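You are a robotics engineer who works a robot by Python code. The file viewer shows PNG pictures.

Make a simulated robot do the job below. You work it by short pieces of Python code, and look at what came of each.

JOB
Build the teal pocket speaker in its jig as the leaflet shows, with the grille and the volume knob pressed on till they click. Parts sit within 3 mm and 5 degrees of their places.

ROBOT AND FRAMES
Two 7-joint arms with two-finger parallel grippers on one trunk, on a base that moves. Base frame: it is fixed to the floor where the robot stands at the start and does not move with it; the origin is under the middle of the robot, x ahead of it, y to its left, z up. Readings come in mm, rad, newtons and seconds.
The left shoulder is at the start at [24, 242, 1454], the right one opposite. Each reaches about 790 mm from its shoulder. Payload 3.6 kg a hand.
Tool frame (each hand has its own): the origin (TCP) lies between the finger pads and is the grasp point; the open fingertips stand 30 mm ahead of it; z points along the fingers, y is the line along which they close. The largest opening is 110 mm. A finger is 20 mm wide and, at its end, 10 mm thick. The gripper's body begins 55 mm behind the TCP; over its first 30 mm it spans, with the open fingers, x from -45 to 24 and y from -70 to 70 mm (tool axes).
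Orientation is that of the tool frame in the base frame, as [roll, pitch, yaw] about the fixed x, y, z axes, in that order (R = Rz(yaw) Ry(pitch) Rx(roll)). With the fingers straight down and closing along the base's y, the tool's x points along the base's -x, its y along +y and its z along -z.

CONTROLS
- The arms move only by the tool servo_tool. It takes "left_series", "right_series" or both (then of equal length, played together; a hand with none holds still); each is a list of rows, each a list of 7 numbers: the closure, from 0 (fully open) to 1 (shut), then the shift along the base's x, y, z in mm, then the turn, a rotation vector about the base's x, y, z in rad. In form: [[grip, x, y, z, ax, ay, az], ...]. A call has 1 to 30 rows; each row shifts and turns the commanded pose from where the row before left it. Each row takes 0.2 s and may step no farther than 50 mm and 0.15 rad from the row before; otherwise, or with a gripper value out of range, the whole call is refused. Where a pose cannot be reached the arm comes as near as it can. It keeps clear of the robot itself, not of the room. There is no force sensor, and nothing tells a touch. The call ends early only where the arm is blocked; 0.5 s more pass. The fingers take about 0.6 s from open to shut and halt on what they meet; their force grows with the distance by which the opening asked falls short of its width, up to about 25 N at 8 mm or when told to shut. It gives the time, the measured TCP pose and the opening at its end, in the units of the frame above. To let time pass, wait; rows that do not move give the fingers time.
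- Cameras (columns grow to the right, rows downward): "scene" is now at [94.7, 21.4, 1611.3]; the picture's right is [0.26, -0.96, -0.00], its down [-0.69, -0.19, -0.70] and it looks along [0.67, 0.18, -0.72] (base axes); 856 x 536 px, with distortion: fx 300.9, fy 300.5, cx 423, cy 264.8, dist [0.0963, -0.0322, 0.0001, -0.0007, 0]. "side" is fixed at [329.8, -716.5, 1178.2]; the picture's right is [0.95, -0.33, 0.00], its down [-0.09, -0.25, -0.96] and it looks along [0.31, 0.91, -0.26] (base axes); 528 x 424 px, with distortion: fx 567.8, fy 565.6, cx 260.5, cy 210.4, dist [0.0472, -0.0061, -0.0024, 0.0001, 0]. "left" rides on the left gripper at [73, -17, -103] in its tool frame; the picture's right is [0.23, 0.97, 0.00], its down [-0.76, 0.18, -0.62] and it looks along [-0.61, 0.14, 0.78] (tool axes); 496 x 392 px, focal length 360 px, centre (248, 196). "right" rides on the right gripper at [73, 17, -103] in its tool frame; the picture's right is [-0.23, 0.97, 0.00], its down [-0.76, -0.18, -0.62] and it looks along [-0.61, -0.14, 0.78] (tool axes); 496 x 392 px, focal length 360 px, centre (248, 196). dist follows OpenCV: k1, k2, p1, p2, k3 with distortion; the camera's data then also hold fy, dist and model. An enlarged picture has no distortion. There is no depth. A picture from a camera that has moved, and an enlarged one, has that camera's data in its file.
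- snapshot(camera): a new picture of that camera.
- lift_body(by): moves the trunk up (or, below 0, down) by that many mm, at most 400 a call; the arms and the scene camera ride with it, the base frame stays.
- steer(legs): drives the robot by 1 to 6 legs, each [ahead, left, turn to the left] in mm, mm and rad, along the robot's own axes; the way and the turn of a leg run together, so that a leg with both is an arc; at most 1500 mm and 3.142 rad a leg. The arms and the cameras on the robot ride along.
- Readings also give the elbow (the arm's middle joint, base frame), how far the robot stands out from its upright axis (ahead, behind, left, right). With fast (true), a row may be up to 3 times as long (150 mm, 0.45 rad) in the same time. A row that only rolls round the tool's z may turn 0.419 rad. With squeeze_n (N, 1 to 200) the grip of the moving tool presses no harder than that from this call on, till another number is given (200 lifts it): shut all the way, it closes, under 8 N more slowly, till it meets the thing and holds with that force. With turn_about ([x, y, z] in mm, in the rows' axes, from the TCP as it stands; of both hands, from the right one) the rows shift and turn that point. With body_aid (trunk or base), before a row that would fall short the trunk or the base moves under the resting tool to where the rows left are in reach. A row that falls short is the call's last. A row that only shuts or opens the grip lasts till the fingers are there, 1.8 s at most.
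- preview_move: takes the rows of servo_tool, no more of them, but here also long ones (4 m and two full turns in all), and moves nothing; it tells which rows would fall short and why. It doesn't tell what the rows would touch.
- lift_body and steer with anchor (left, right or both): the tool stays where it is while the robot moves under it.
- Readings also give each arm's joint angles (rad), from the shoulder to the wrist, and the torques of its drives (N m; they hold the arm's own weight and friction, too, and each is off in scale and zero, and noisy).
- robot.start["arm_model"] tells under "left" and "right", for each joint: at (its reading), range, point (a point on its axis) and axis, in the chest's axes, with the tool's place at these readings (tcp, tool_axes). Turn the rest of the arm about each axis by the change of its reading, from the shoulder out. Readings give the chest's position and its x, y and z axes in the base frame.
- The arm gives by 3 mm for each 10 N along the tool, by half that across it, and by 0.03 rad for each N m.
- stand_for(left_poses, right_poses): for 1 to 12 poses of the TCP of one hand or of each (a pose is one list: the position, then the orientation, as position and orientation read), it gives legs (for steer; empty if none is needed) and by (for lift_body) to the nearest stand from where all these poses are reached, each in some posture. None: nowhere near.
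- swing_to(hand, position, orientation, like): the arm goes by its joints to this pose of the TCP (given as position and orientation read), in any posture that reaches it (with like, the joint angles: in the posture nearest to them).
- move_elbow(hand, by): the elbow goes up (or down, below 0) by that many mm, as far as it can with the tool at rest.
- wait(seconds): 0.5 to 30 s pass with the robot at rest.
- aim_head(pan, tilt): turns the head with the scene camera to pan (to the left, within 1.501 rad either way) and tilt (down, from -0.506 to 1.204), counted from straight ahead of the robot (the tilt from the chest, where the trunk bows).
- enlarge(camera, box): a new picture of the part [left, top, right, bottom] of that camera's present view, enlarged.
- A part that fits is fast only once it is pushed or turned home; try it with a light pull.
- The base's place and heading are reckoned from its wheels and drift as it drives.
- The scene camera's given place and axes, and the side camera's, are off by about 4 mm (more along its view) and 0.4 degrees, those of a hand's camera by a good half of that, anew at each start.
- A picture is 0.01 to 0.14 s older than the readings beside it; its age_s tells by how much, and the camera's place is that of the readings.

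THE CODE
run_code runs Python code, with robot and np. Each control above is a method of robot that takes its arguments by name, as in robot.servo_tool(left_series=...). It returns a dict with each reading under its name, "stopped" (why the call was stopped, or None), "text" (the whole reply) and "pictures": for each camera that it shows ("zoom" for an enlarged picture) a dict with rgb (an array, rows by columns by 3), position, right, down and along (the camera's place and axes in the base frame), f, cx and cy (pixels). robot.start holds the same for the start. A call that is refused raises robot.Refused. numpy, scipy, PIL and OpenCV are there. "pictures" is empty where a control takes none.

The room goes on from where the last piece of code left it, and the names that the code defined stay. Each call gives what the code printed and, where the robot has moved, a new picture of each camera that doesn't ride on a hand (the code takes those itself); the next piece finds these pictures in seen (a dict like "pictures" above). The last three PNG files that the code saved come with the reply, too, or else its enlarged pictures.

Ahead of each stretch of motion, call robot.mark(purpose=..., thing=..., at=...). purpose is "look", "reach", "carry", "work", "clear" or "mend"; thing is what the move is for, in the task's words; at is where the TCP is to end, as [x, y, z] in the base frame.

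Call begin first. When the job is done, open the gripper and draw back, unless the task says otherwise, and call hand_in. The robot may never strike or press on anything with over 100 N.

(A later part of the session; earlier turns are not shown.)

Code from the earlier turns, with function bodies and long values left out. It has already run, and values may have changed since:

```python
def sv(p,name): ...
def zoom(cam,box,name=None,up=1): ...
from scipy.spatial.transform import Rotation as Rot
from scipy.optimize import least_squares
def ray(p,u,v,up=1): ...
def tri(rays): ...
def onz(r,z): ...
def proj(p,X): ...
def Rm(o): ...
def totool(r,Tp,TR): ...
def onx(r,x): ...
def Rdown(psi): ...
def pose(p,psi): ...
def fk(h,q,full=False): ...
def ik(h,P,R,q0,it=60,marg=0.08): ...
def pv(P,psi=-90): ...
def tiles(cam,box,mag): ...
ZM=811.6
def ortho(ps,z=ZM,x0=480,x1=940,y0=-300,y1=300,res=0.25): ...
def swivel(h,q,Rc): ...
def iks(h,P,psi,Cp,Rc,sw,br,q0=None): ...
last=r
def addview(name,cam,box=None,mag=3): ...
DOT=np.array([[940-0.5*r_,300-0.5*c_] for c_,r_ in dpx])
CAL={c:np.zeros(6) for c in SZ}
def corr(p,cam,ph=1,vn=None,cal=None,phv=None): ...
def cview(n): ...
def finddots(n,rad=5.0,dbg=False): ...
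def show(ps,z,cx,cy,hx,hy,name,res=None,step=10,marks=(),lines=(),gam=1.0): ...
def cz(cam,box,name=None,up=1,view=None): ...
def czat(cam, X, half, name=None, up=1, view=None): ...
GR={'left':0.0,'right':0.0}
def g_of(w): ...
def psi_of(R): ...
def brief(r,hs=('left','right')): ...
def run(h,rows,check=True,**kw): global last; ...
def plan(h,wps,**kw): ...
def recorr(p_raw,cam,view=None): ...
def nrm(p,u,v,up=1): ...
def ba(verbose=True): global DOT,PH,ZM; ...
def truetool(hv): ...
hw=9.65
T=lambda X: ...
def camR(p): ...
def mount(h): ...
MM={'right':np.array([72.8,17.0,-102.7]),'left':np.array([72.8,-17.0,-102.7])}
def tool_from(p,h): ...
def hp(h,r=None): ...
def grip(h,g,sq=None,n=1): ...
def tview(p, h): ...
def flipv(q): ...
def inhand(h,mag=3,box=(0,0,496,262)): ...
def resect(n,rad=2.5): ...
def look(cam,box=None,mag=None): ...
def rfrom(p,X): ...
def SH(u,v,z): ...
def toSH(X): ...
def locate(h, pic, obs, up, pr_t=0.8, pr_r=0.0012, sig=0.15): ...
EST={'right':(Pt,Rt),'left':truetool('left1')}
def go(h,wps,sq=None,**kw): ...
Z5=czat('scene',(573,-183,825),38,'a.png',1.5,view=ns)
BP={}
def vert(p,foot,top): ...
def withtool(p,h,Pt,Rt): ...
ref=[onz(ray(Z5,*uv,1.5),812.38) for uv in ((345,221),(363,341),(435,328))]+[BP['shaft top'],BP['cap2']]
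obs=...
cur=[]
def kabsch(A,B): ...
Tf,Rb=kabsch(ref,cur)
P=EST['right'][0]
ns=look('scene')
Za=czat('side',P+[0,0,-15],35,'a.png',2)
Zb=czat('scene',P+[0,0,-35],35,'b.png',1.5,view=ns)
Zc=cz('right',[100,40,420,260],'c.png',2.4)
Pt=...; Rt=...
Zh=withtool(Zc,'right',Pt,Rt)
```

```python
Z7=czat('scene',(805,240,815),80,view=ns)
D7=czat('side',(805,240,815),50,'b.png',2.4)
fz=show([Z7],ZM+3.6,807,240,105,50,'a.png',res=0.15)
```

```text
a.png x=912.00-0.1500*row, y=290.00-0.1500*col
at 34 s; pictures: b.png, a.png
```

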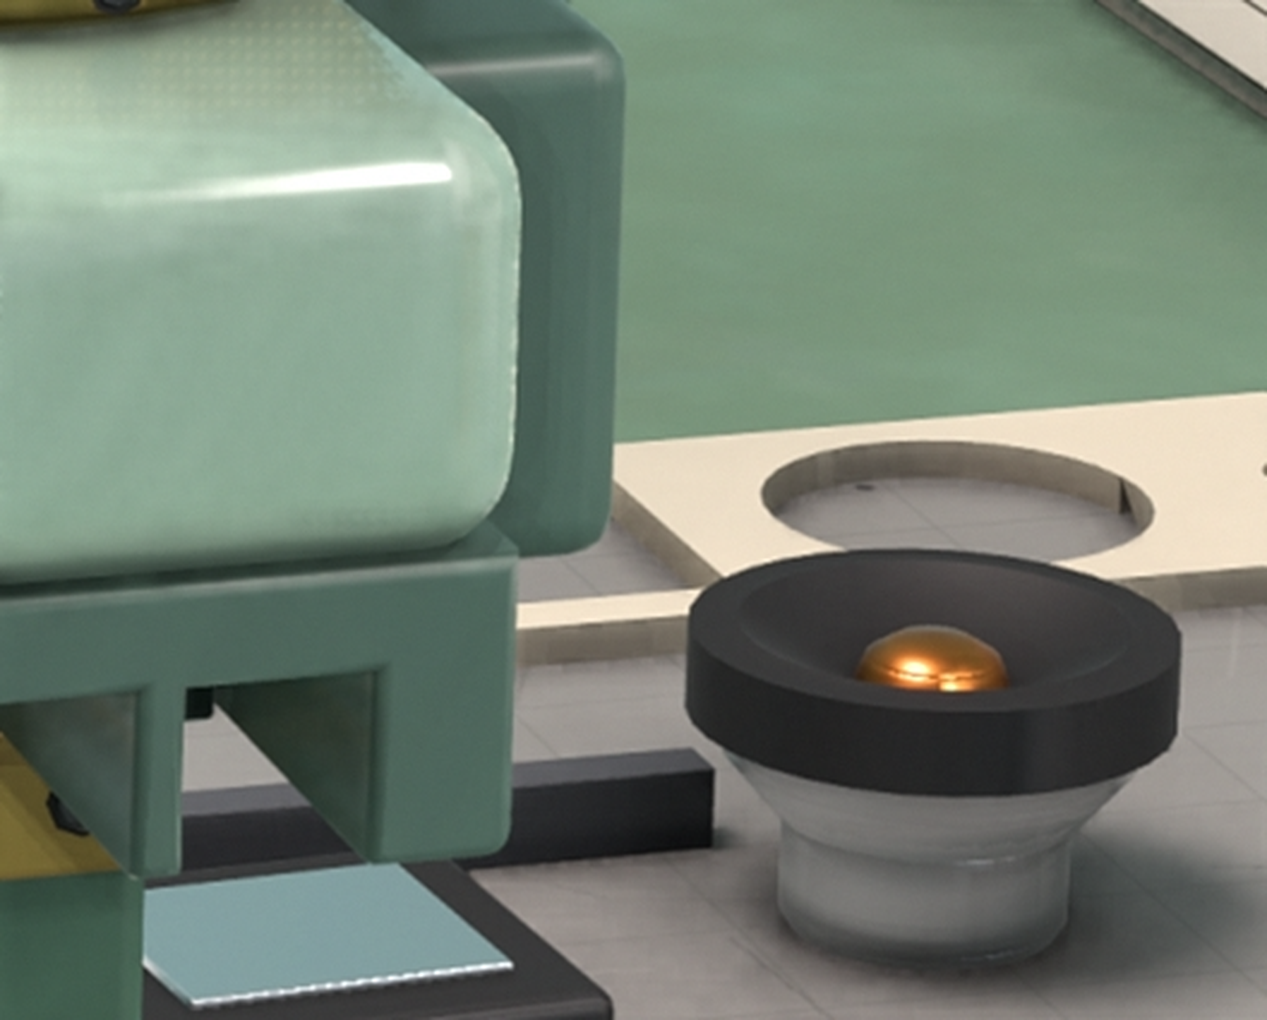

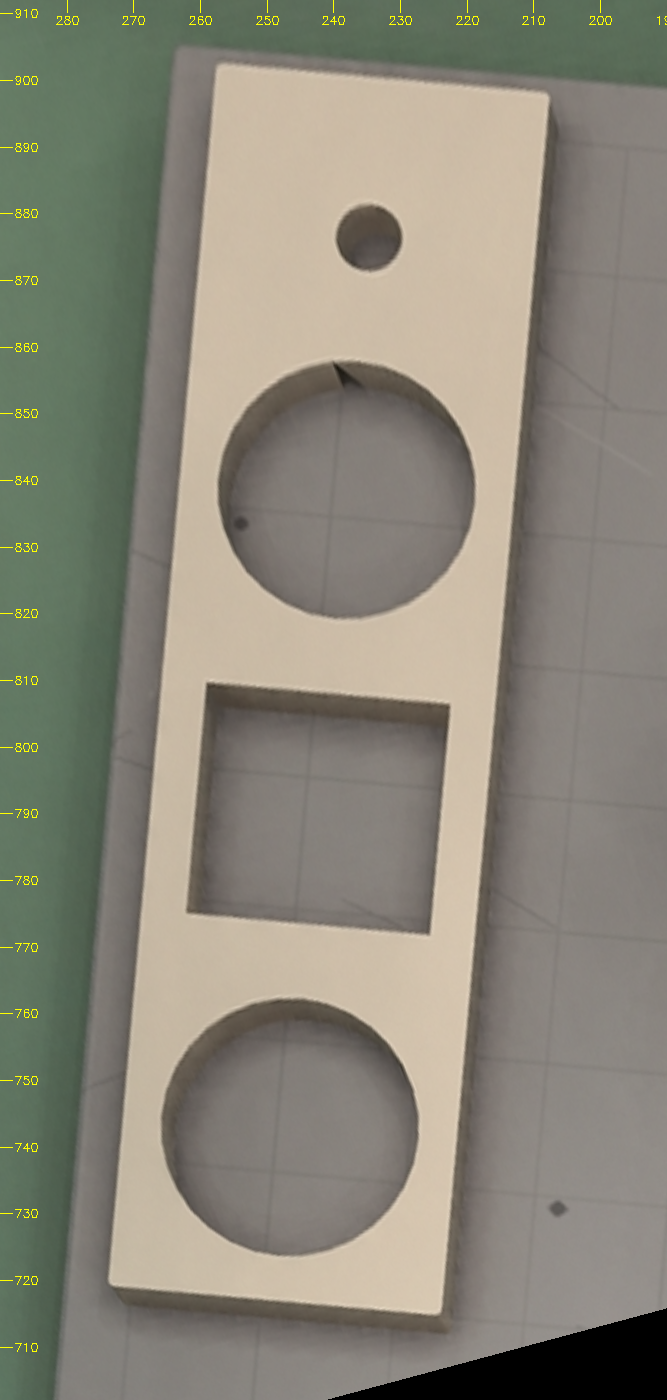

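```python
def go2(wl,wr,kl={},kr={},delay_l=0,delay_r=0):
    global last
    a=[[GR['left'],0,0,0,0,0,0]]*delay_l+plan('left',wl,start=EST['left'],**kl);b=[[GR['right'],0,0,0,0,0,0]]*delay_r+plan('right',wr,start=EST['right'],**kr)
    n=max(len(a),len(b));print(len(a),len(b),'rows');assert n<=30
    a+=[[a[-1][0],0,0,0,0,0,0]]*(n-len(a));b+=[[b[-1][0],0,0,0,0,0,0]]*(n-len(b))
    t=robot.preview_move(left_series=a,right_series=b)['text']
    if 'every row is in reach' not in t: print('PREVIEW',t);return None
    r=robot.servo_tool(left_series=a,right_series=b);last=r;brief(r)
    for h,rows in (('left',a),('right',b)):
        P,R=EST[h];GR[h]=rows[-1][0]
        for w_ in rows: P=P+w_[1:4];R=Rot.from_rotvec(w_[4:]).as_matrix()@R
        EST[h]=(P,R);Pg,Rg=hp(h);print(h,'aim',P,'| cam-aim',Pg-P,'read-aim',np.array(r[h+'_position'])-P,'rot',np.degrees(Rot.from_matrix(Rg@R.T).as_rotvec()))
    return r
robot.mark(purpose='clear',thing='the circuit board',at=[720,-230,990])
grip('right',g_of(21))
P=EST['right'][0]
robot.mark(purpose='reach',thing='the baffle plate',at=[814.8,239.9,841.3])
go2([((814.8,239.9,925),-95.07,g_of(26)),((814.8,239.9,858),None,None,18)],[((P[0],P[1],935),None,None,22),((720,-230,990),-95,g_of(72))],kr=dict(blend=15))
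nl=look('left');ns=look('scene')
P=EST['left'][0]
Za=czat('side',P+[0,0,-33],30,'a.png',2)
Zb=czat('scene',P+[0,0,-35],35,'b.png',1.5,view=ns)
Zc=cz('left',[100,40,420,260],'c.png',2.4,view=nl)
```

```text
t 34.5 stopped None []
right [604.19 -56.35 874.17] psi -5.06 tilt [0.21 0.23] w 20.9 q [ 1.83  0.54 -1.72  2.15 -2.17  1.73 -1.97] tq [12.77 -0.42  7.17  0.08  0.19  0.09  0.06] elb [583.7, -343.9, 1103.7]
12 16 rows
t 38.2 stopped None []
left [812.6  239.67 858.7 ] psi -94.99 tilt [ 0.06 -0.07] w 26.2 q [ 1.53  0.54 -1.28  1.31  1.98 -2.03 -0.25] tq [16.44 -0.51  7.05  0.96  0.17  0.07 -0.06] elb [579.5, 413.9, 1033.7]
right [ 718.79 -231.05  990.14] psi -94.87 tilt [-0.22  0.36] w 72.2 q [ 2.    0.9  -1.57  1.77 -2.12  2.08 -1.31] tq [14.72 -1.9   7.35 -0.99  0.21  0.22  0.09] elb [515.1, -435.4, 1140.4]
left aim [814.8 239.9 858. ] | cam-aim [-2.2  -0.23  0.7 ] read-aim [-1.2 -0.6  0.6] rot [-0.07 -0.06  0.08]
right aim [ 720. -230.  990.] | cam-aim [-1.21 -1.05  0.14] read-aim [-1.3 -1.8  0.3] rot [0.36 0.22 0.13]
left19 2 dots; max res 0.01 vn [1.06 0.07 0.44] [-0.09  0.98 -0.02]
  true tool [813.82 239.51 858.41] psi -94.96 tilt [ 0.1  -0.07]  given [812.6  239.67 858.7 ]
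scene20 21 dots; max res 0.07 vn [0.23 0.02 0.14] [ 0.09 -0.02 -0.09]
at 38 s; pictures: scene, side, a.png, b.png, c.png
```

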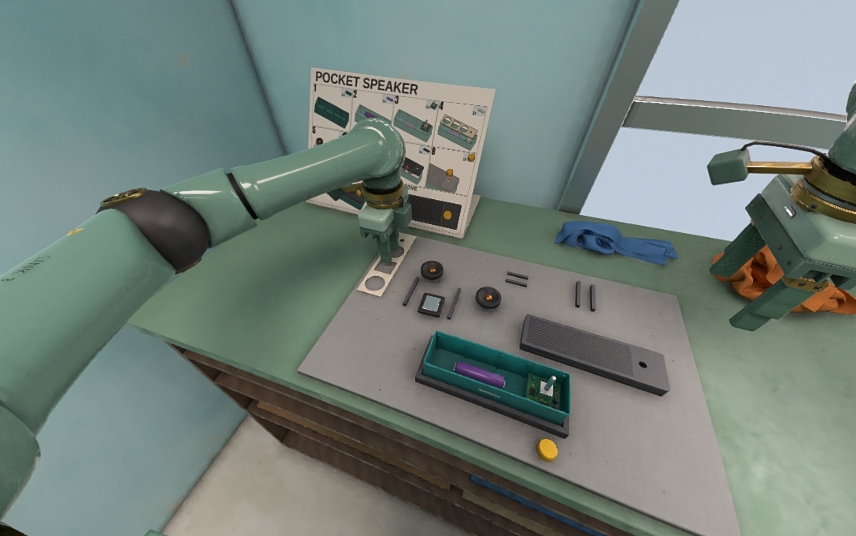

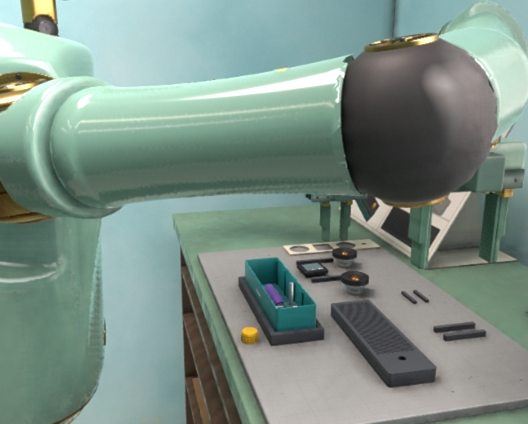

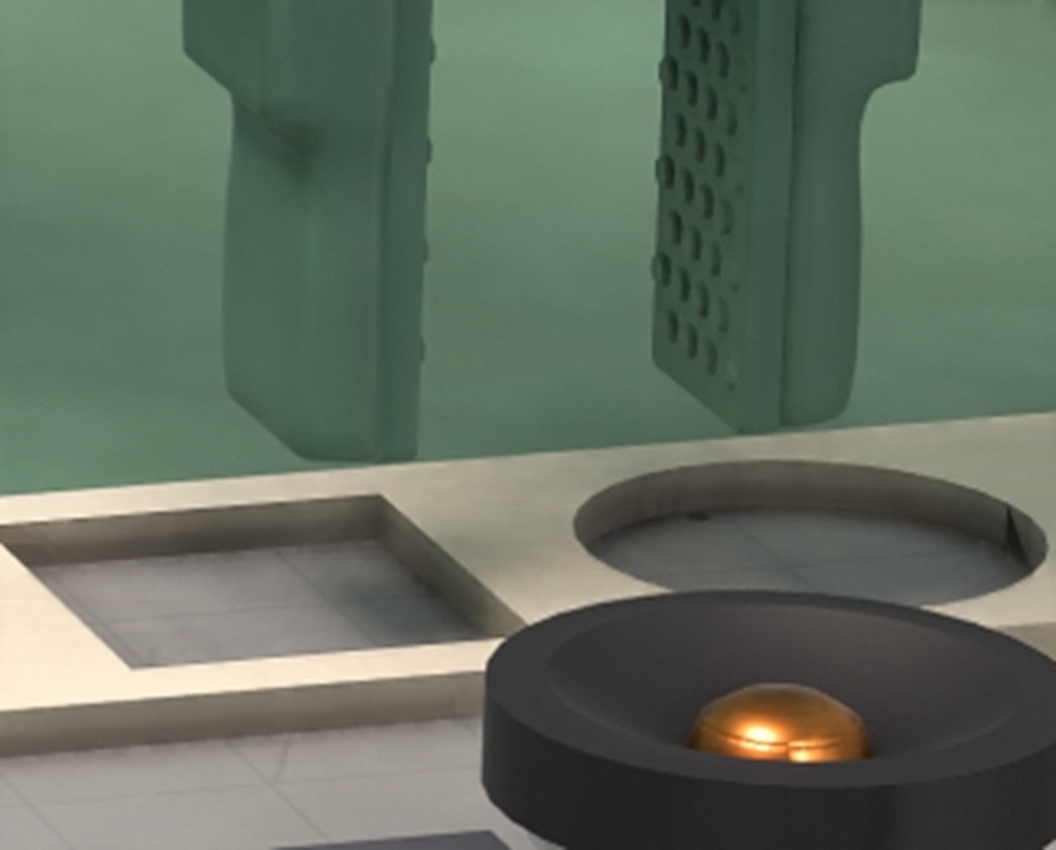

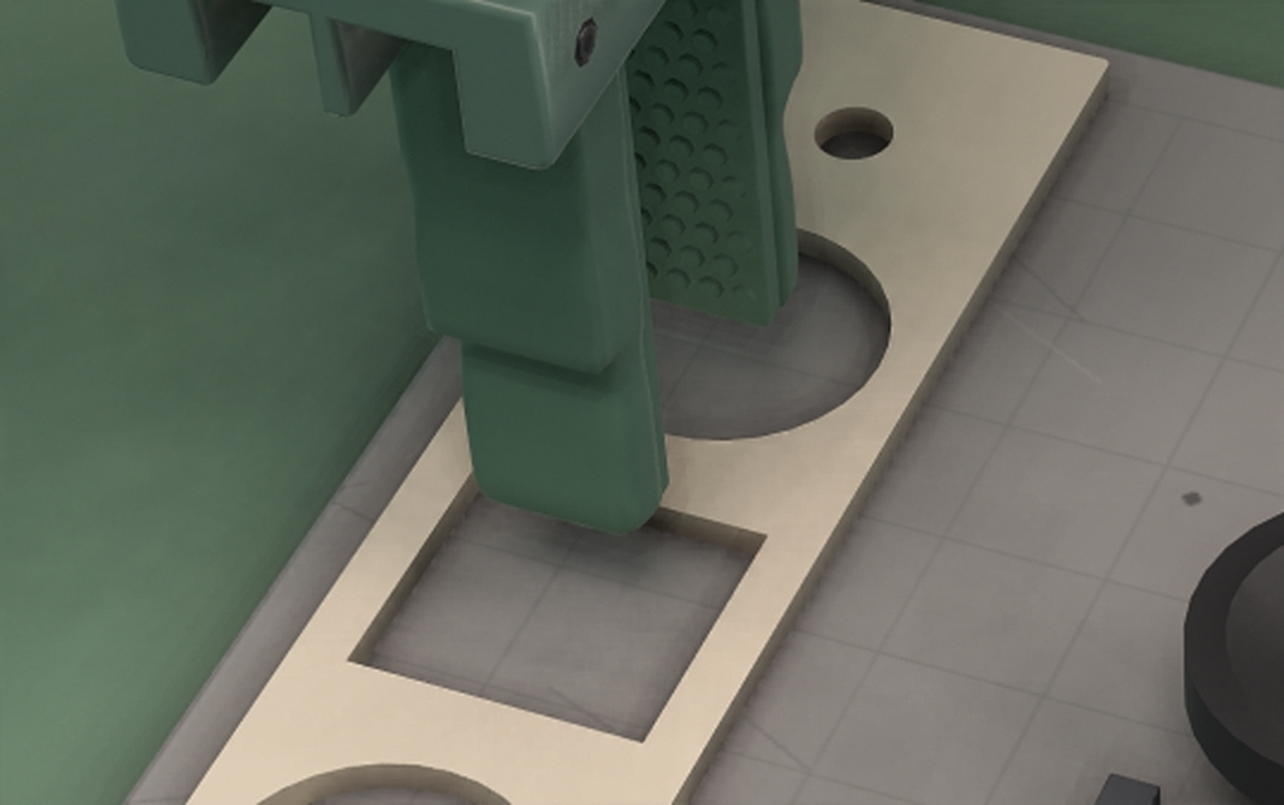

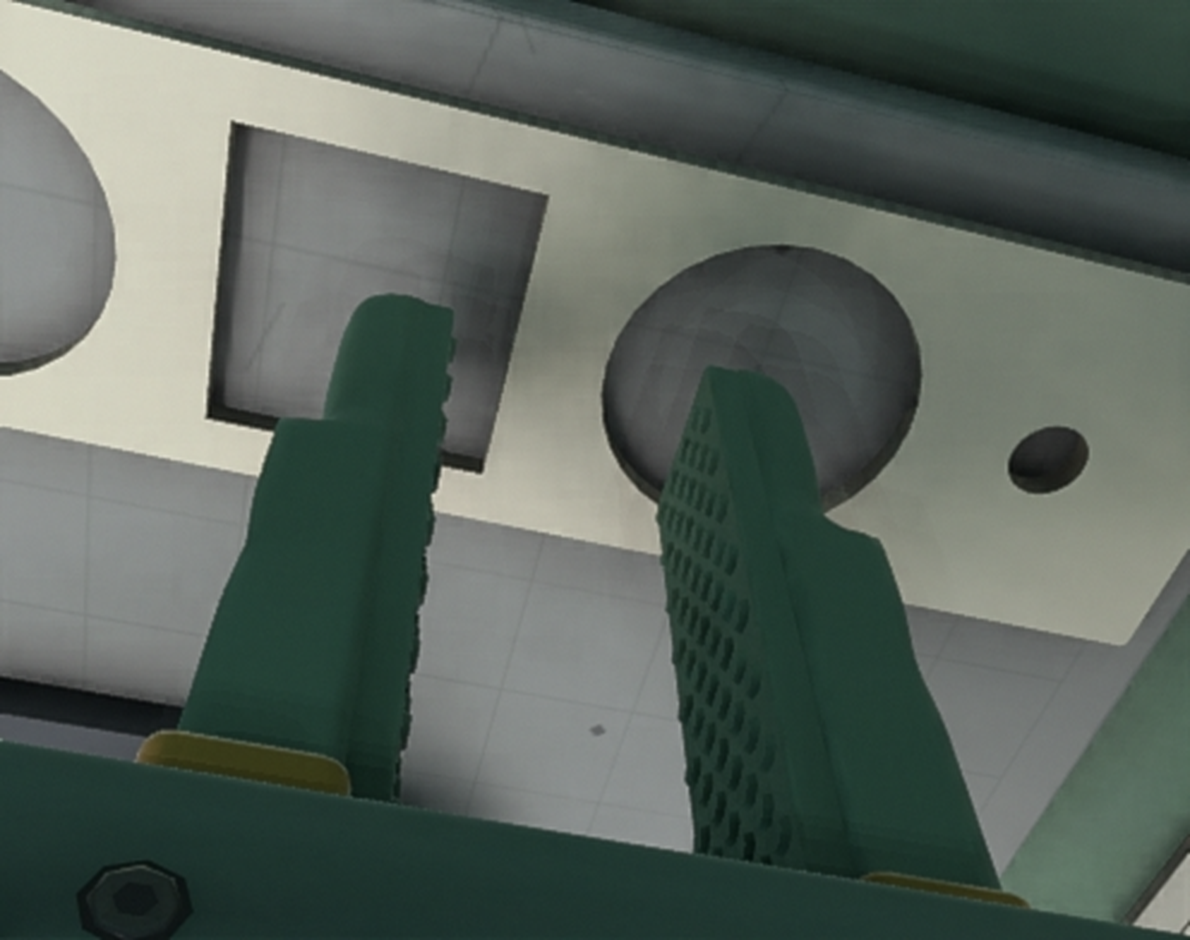

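```python
def solve_hand(h,hpic,feats,corners,known=(),cal_sd=(0.8,0.0012),update=True,up=2.4):
    # feats: lists of (pic,u,v,up) with pic None for the hand camera; corners: (tool point, list of the same)
    raw=robot.snapshot(camera=h)['pictures'][h];P0,R0=tool_from(raw,h);c0=CAL[h].copy();M=mount(h)
    def hand(x):
        P=P0+x[:3];R=Rot.from_rotvec(x[3:6]).as_matrix()@R0;c=c0+x[6:12]
        return P,R,P+R@(MM[h]+M@c[:3]),R@M@Rot.from_rotvec(c[3:]).as_matrix()
    def err(X,o,pos,Rc):
        p=o[0] or hpic;n=np.array(nrm(p,*o[1:]))
        Q=(X-pos)@Rc if o[0] is None else (X-p['position'])@camR(p)
        return (Q[:2]-n*Q[2])/(0.12 if o[0] is None else 0.2)
    _,_,pos,Rc=hand(np.zeros(12));hq=dict(hpic,position=pos,right=Rc[:,0],down=Rc[:,1],along=Rc[:,2])
    X0=[tri([ray(o[0] or hq,*o[1:]) for o in f_])[0] for f_ in feats]
    def f(x):
        P,R,pos,Rc=hand(x);r_=[x[:3]/0.9,x[3:6]/0.002,x[6:9]/cal_sd[0],x[9:12]/cal_sd[1]]
        for j,f_ in enumerate(feats): r_+=[err(x[12+3*j:15+3*j],o,pos,Rc) for o in f_]
        for t_,f_ in corners: r_+=[err(P+R@np.array(t_),o,pos,Rc) for o in f_]
        for X,u,v in known: r_.append(err(np.array(X),(None,u,v,up),pos,Rc))
        return np.concatenate(r_)
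    o=least_squares(f,np.r_[np.zeros(12),np.ravel(X0)],x_scale='jac',loss='soft_l1',f_scale=2);P,R,pos,Rc=hand(o.x)
    print('normalised residuals',np.round(o.fun[12:],1));print('tool',P,'SH',toSH(P),'psi %.2f'%psi_of(R),'tilt',np.degrees(R[:2,2]),'given',P0,'dCAL',o.x[6:9],o.x[9:12]*1000)
    if update: CAL[h]=c0+o.x[6:12]
    return P,R,o.x[12:].reshape(-1,3)
wf=13.1+0.8
Pt,Rt,FX=solve_hand('left',Zc,[[(Za,382,494,2),(None,549,196,2.4)],[(Zb,767,536,1.5),(None,482,472,2.4),(Za,528,626,2)],[(Zb,643,742,1.5),(None,206,418,2.4),(Za,134,668,2)],[(Zb,347,660,1.5),(None,231,121,2.4)],[(Zb,854,133,1.5),(None,1048,460,2.4)]],
 [((-hw,wf,30),[(Za,740,433,2),(Zb,769,326,1.5),(None,657,511,2.4)]),((hw,wf,30),[(Za,653,358,2),(None,708,366,2.4)]),((-hw,-wf,30),[(Za,416,459,2),(Zb,668,488,1.5)]),((hw,-wf,30),[(None,454,309,2.4)])],known=[([*DOT[4],ZM],598,730)])
print(FX,FX[:,2]-ZM)
Z8=czat('scene',(603,-55,850),40,'a.png',1.5,view=ns);D8=czat('side',(603,-55,860),32,'b.png',2)
```

```text
normalised residuals [-0.9  0.1  0.4  0.3 -2.2 -1.2 -1.1  0.2  2.5  1.5  0.  -0.3  0.1  0.1 -0.4  0.2  0.5 -0.2 -0.2 -0.3 -0.1  0.2  0.1  0.1 -0.  -0.4 -0.6  0.3  0.4
  0.3 -0.8  0.9 -0.8 -1.   0.2 -0.1  1.  -1.9  0.2  0.6  0.8 -0.3]
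tool [813.46 239.12 857.85] SH [309.11 789.52 857.85] psi -94.98 tilt [ 0.11 -0.04] given [812.6  239.67 858.7 ] dCAL [ 0.29  0.36 -0.01] [-0.03  0.47 -0.41]
[[809.4  258.54 814.79]
 [805.92 222.79 815.11]
 [771.87 225.44 814.79]
 [774.98 261.73 814.91]
 [875.98 234.45 814.74]] [3.99 4.32 4.   4.12 3.95]
at 38 s; pictures: a.png, b.png
```

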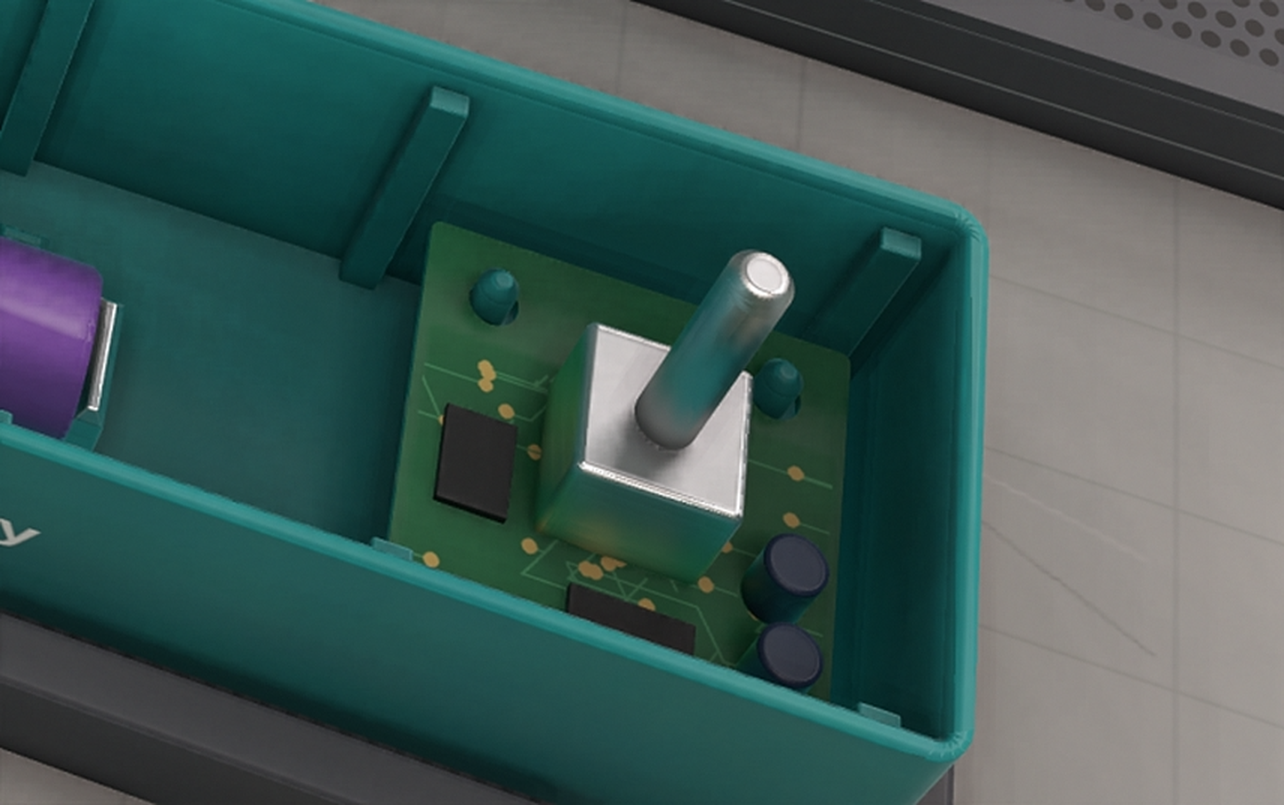

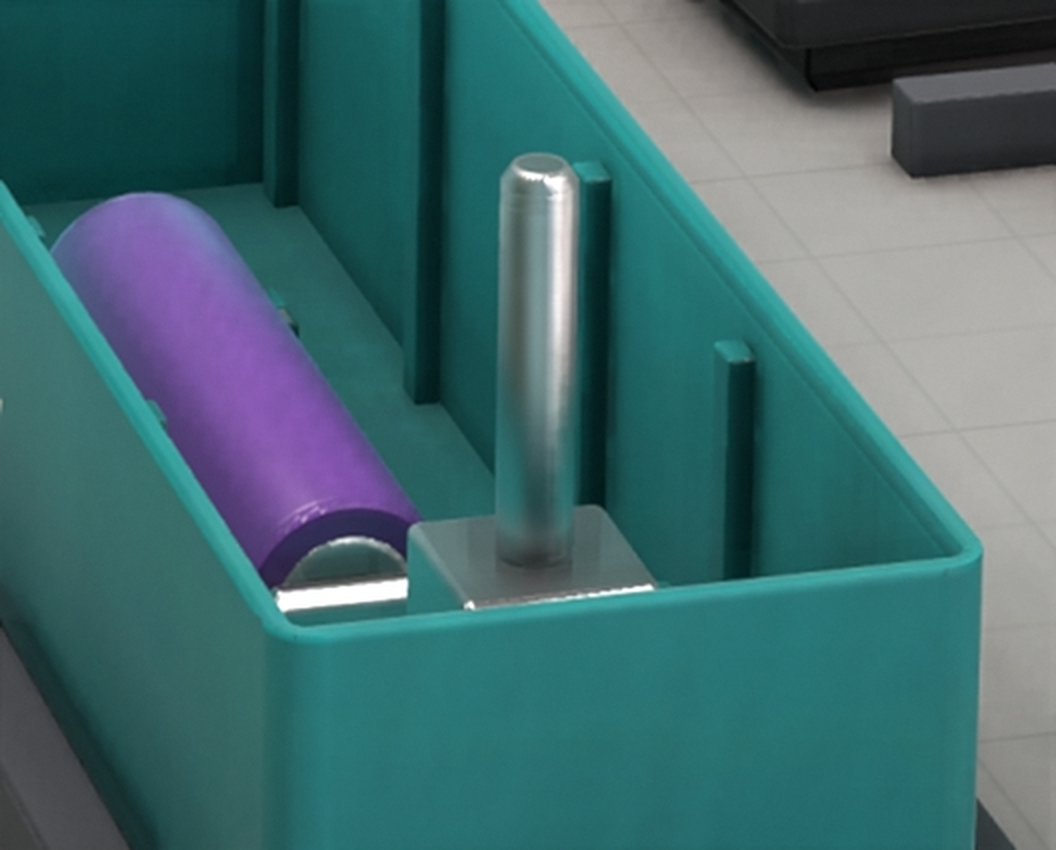

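```python
SHAFT,e=tri([ray(Z8,765,274,1.5),ray(D8,540,163,2)]);print('shaft',SHAFT,toSH(SHAFT),e)
X,e=tri([ray(Z8,581,465,1.5),ray(D8,408,526,2)]);print('cube corner',toSH(X),e)
X,e=tri([ray(Z8,595,323,1.5),ray(D8,601,505,2)]);print('cube corner',toSH(X),e)
EST['left']=(Pt,Rt)
go('left',[((814.7,239.9,846),-95.07,None,6),((814.7,239.9,840.9),None,None,3)])
P=EST['left'][0]
Za=czat('side',P+[0,0,-23],24,'a.png',2)
Zb=czat('scene',P+[0,0,-25],35,'b.png',1.5,view=ns)
Zc=cz('left',[100,40,420,260],'c.png',2.4)
```

```text
shaft [602.42 -55.81 882.71] [ -3.1  604.99 882.71] [0.0, 0.0]
cube corner [  4.26 597.31 850.57] [0.2, 0.2]
cube corner [  4.23 612.6  850.51] [0.1, 0.1]
4 rows
t 39.4 stopped None []
left [814.15 241.09 842.02] psi -95.01 tilt [ 0.1 -0. ] w 26.0 q [ 1.5   0.53 -1.27  1.29  1.94 -2.   -0.28] tq [15.17 -0.97  6.42  0.98  0.35  0.21 -0.07] elb [578.0, 406.7, 1021.3]
 aim [814.7 239.9 840.9] SH [309.99 790.69 840.9 ] | cam-aim [-0.55  1.19  1.12] read-aim [ 0.2  0.6 -0.2] rot [-0.   -0.1   0.06]
at 39 s; pictures: scene, side, a.png, b.png, c.png
```

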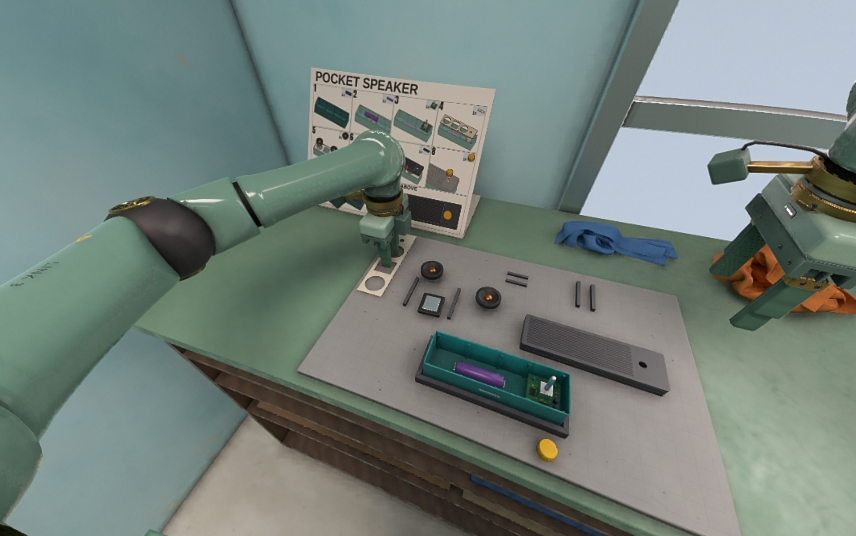

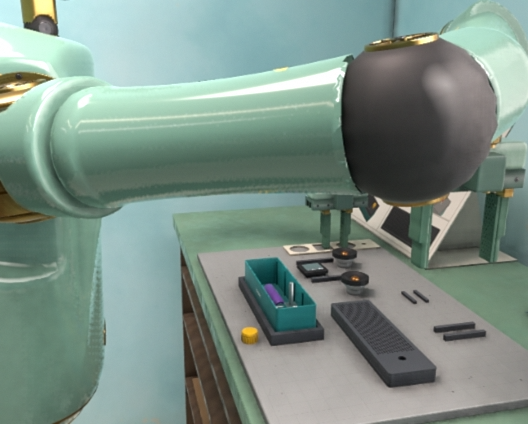

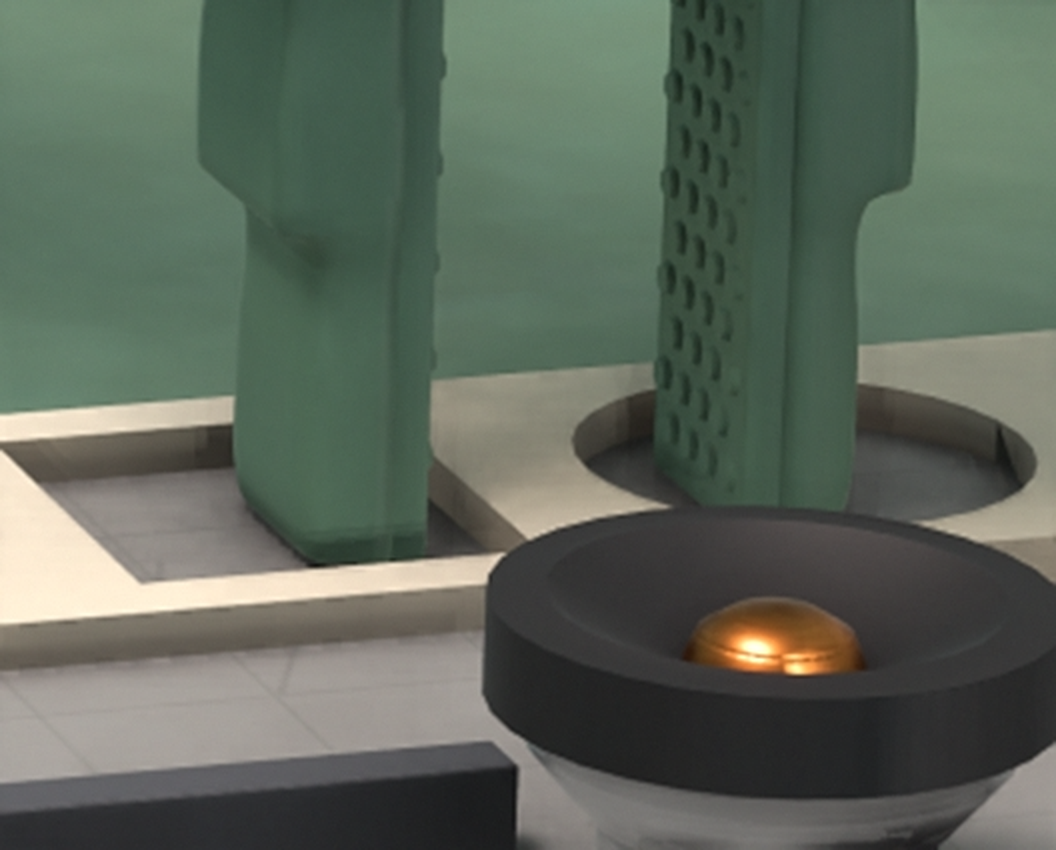

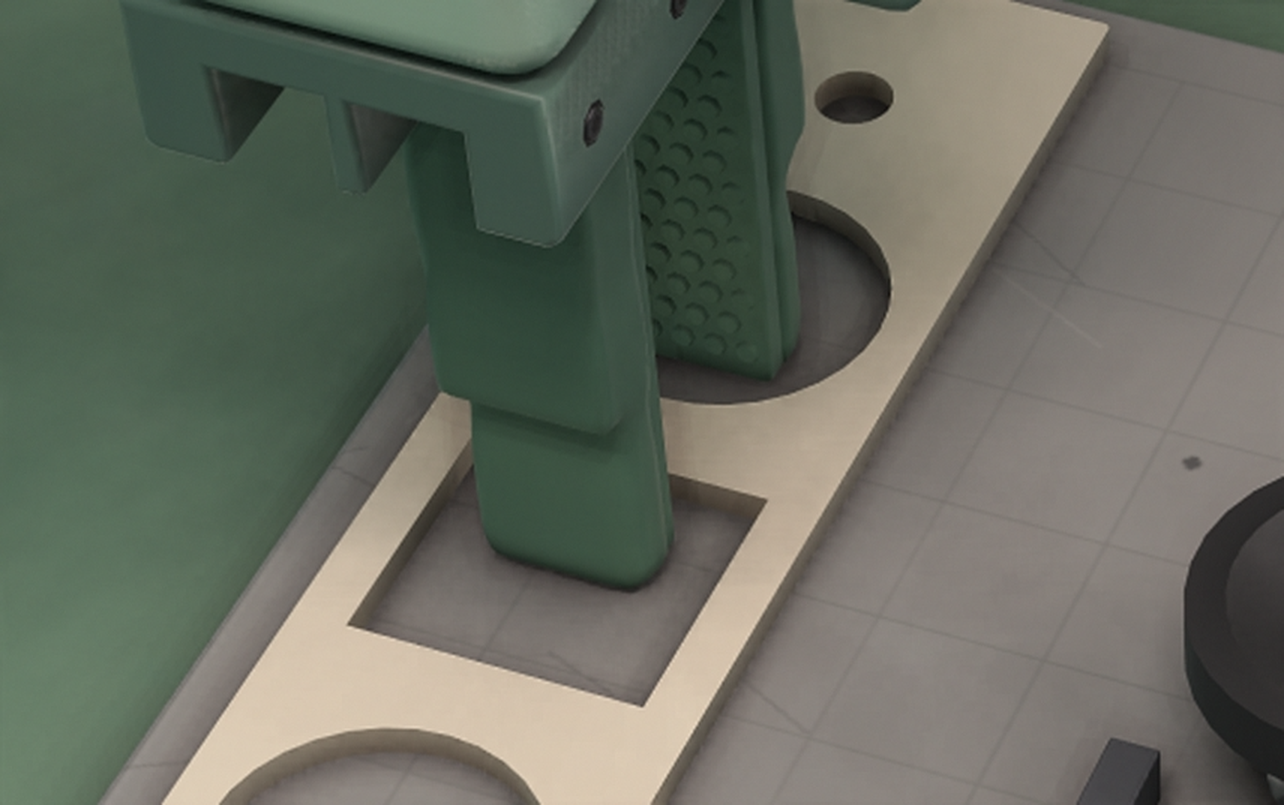

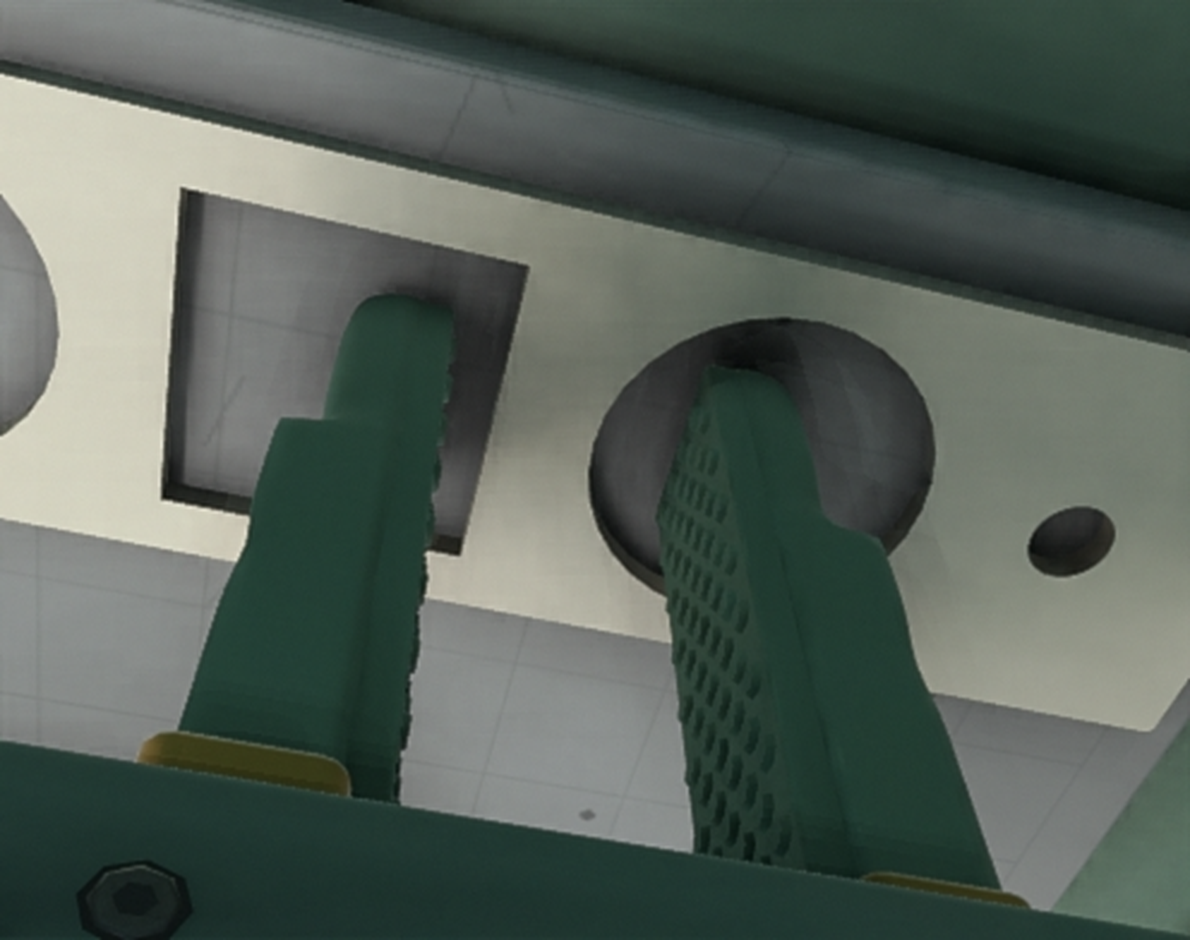

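```python
FX[:,2]=ZM+4.0
Pt,Rt=locate('left',Zc,[(529,266,FX[0]),(461,555,FX[1]+[0.3,-0.3,0]),(161,499,FX[2]),(181,187,FX[3]),(1072,541,FX[4]),(588,815,[*DOT[4],ZM])],2.4)
print(Pt,'tips above mat',Pt[2]-30-ZM)
if Pt[2]-30-ZM<1.2:
    EST['left']=(Pt,Rt)
    r=grip('left',1.0,22)
    IH=inhand('left',2.5)
    f1=show(IH,-(Pt[2]-ZM-4),0,0,40,105,'a.png',res=0.15)
```

```text
res [ 0.1   0.05  0.04  0.05  0.   -0.03 -0.06 -0.06 -0.11  0.07  0.06 -0.07] 
 tool SH [310.55 791.21 841.33] psi -95.02 tilt [0.12 0.01] given SH [311.13 790.04 842.02]
[815.27 240.41 841.33] tips above mat 0.5378288307142611
t 40.2 stopped None []
left [814.2  240.79 842.03] psi -95.00 tilt [0.01 0.05] w 11.8 q [ 1.5   0.53 -1.27  1.29  1.94 -2.   -0.28] tq [14.55 -0.53  6.55  1.42  0.38  0.28 -0.03] elb [577.7, 411.1, 1026.8]
a.png x=40.00-0.1500*row, y=105.00-0.1500*col
at 40 s; pictures: scene, side, a.png
```

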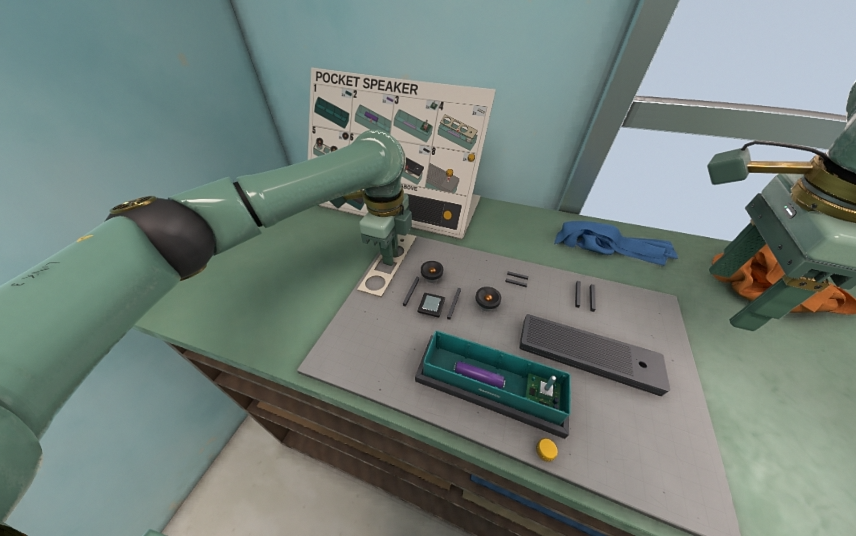

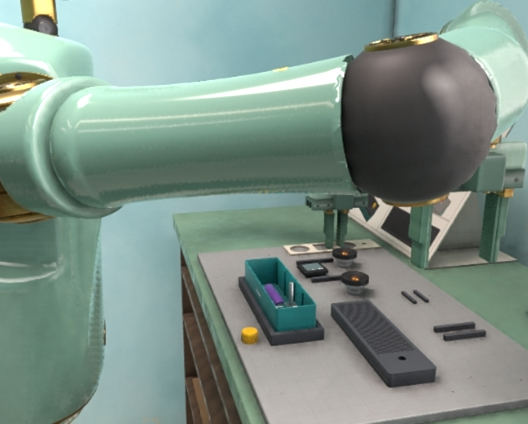

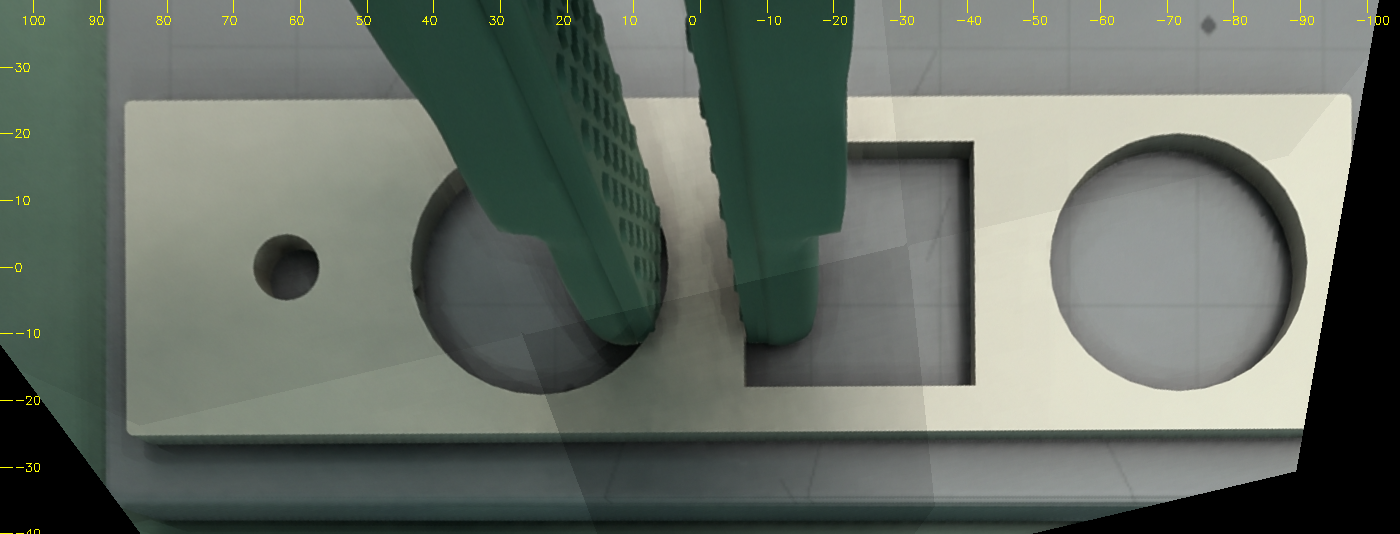

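```python
robot.mark(purpose='carry',thing='the baffle plate',at=list(SH(59.7,604.75,885)))
P=EST['left'][0]
go('left',[(P+[0,0,45],None,None,15)])
IH=inhand('left',2.5)
f1=show(IH,-26.54,0,0,40,105,'a.png',res=0.15)
Za=czat('side',EST['left'][0]+[0,0,-28],80,'b.png',2)
rows=plan('left',[((790,200,935),-115,None),(SH(59.7,604.75,935),-185.3,None),(SH(59.7,604.75,886),None,None)],start=EST['left'])
print(len(rows),robot.preview_move(left_series=rows)['text'])
```

```text
4 rows
t 41.6 stopped None []
left [814.53 241.2  886.93] psi -95.10 tilt [-0.13 -0.04] w 11.7 q [ 1.59  0.54 -1.28  1.31  2.06 -2.09 -0.21] tq [16.51 -0.69  7.1   0.93  0.03  0.11 -0.05] elb [580.5, 412.6, 1046.9]
 aim [815.27 240.41 886.33] SH [310.55 791.21 886.33] | cam-aim [-0.74  0.79  0.61] read-aim [-0.77  0.99 -0.73] rot [-0.05  0.25 -0.08]
a.png x=40.00-0.1500*row, y=105.00-0.1500*col
17 every row is in reach
at 42 s; pictures: scene, side, a.png, b.png
```

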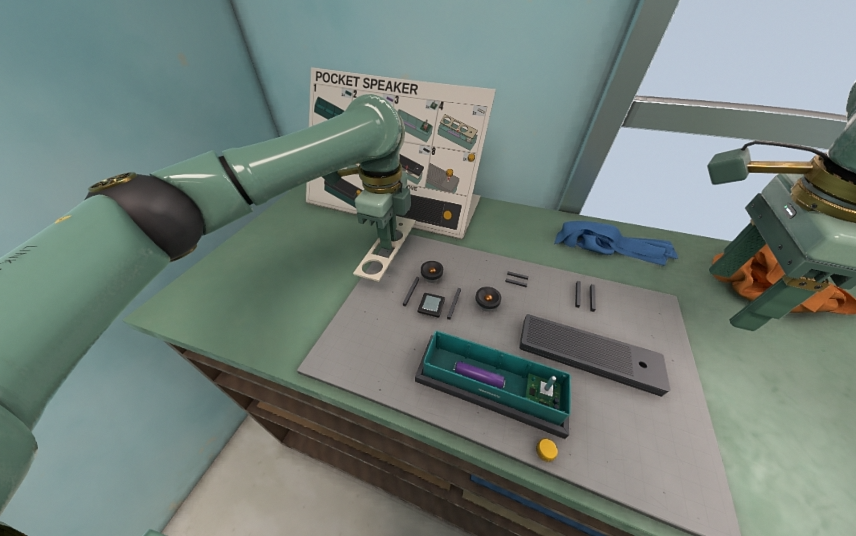

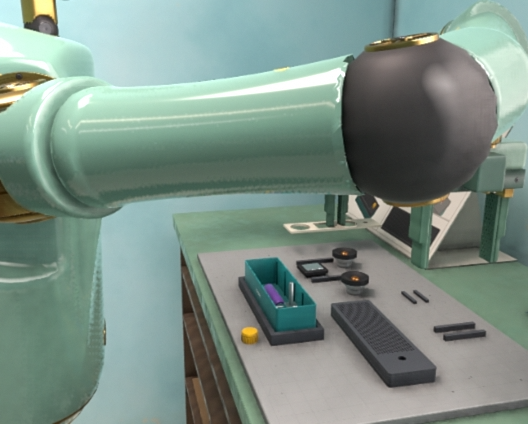

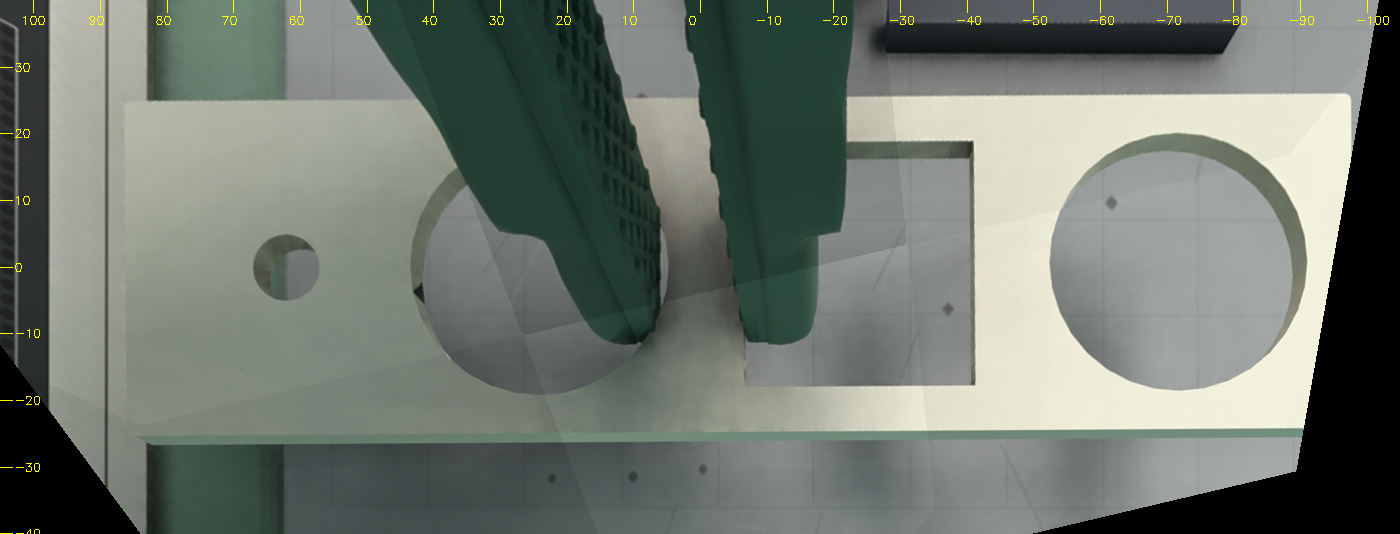

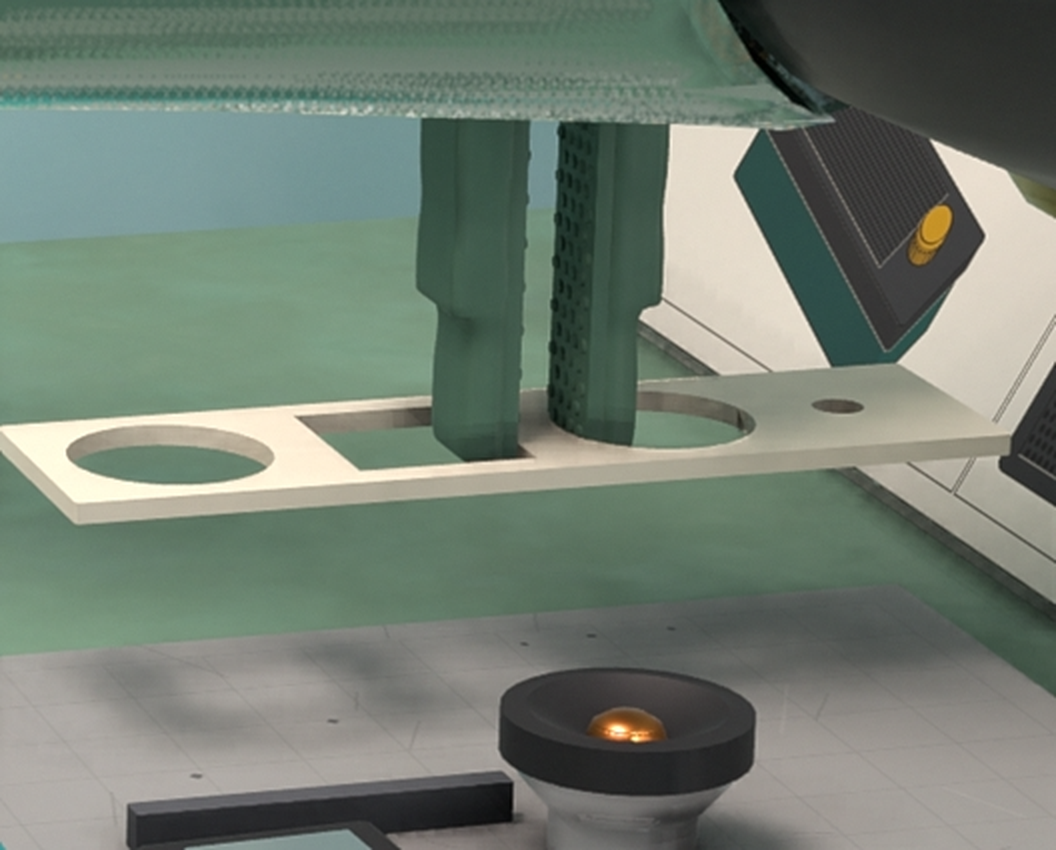

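```python
go('left',[((780,200,930),-112,None,30),(SH(59.9,605.0,932),-185.3,None,30),(SH(59.9,605.0,919),None,None,8)],blend=25,rmax=0.12,acc=10)
ns=look('scene');P=EST['left'][0]
Za=czat('side',(604,5,872),52,'a.png',2.4)
Zb=czat('scene',(604,5,872),75,'b.png',1.7,view=ns)
Zc=cz('left',[0,0,496,300],'c.png',2.6)
```

```text
18 rows
t 45.7 stopped None []
left [607.68   6.88 919.29] psi 174.75 tilt [-0.1  0.2] w 11.7 q [ 1.57  0.13 -1.32  1.86  2.28 -2.35 -0.67] tq [13.4  -2.29  7.38  0.66  0.13  0.08  0.01] elb [610.3, 286.5, 1036.8]
 aim [607.92   6.94 919.  ] SH [ 59.9 605.  919. ] | cam-aim [-0.24 -0.06  0.29] read-aim [0.68 0.26 0.7 ] rot [0.2  0.1  0.05]
scene21 17 dots; max res 0.06 vn [ 0.06 -0.04  0.3 ] [-0.01  0.04 -0.31]
at 46 s; pictures: scene, side, a.png, b.png, c.png
```

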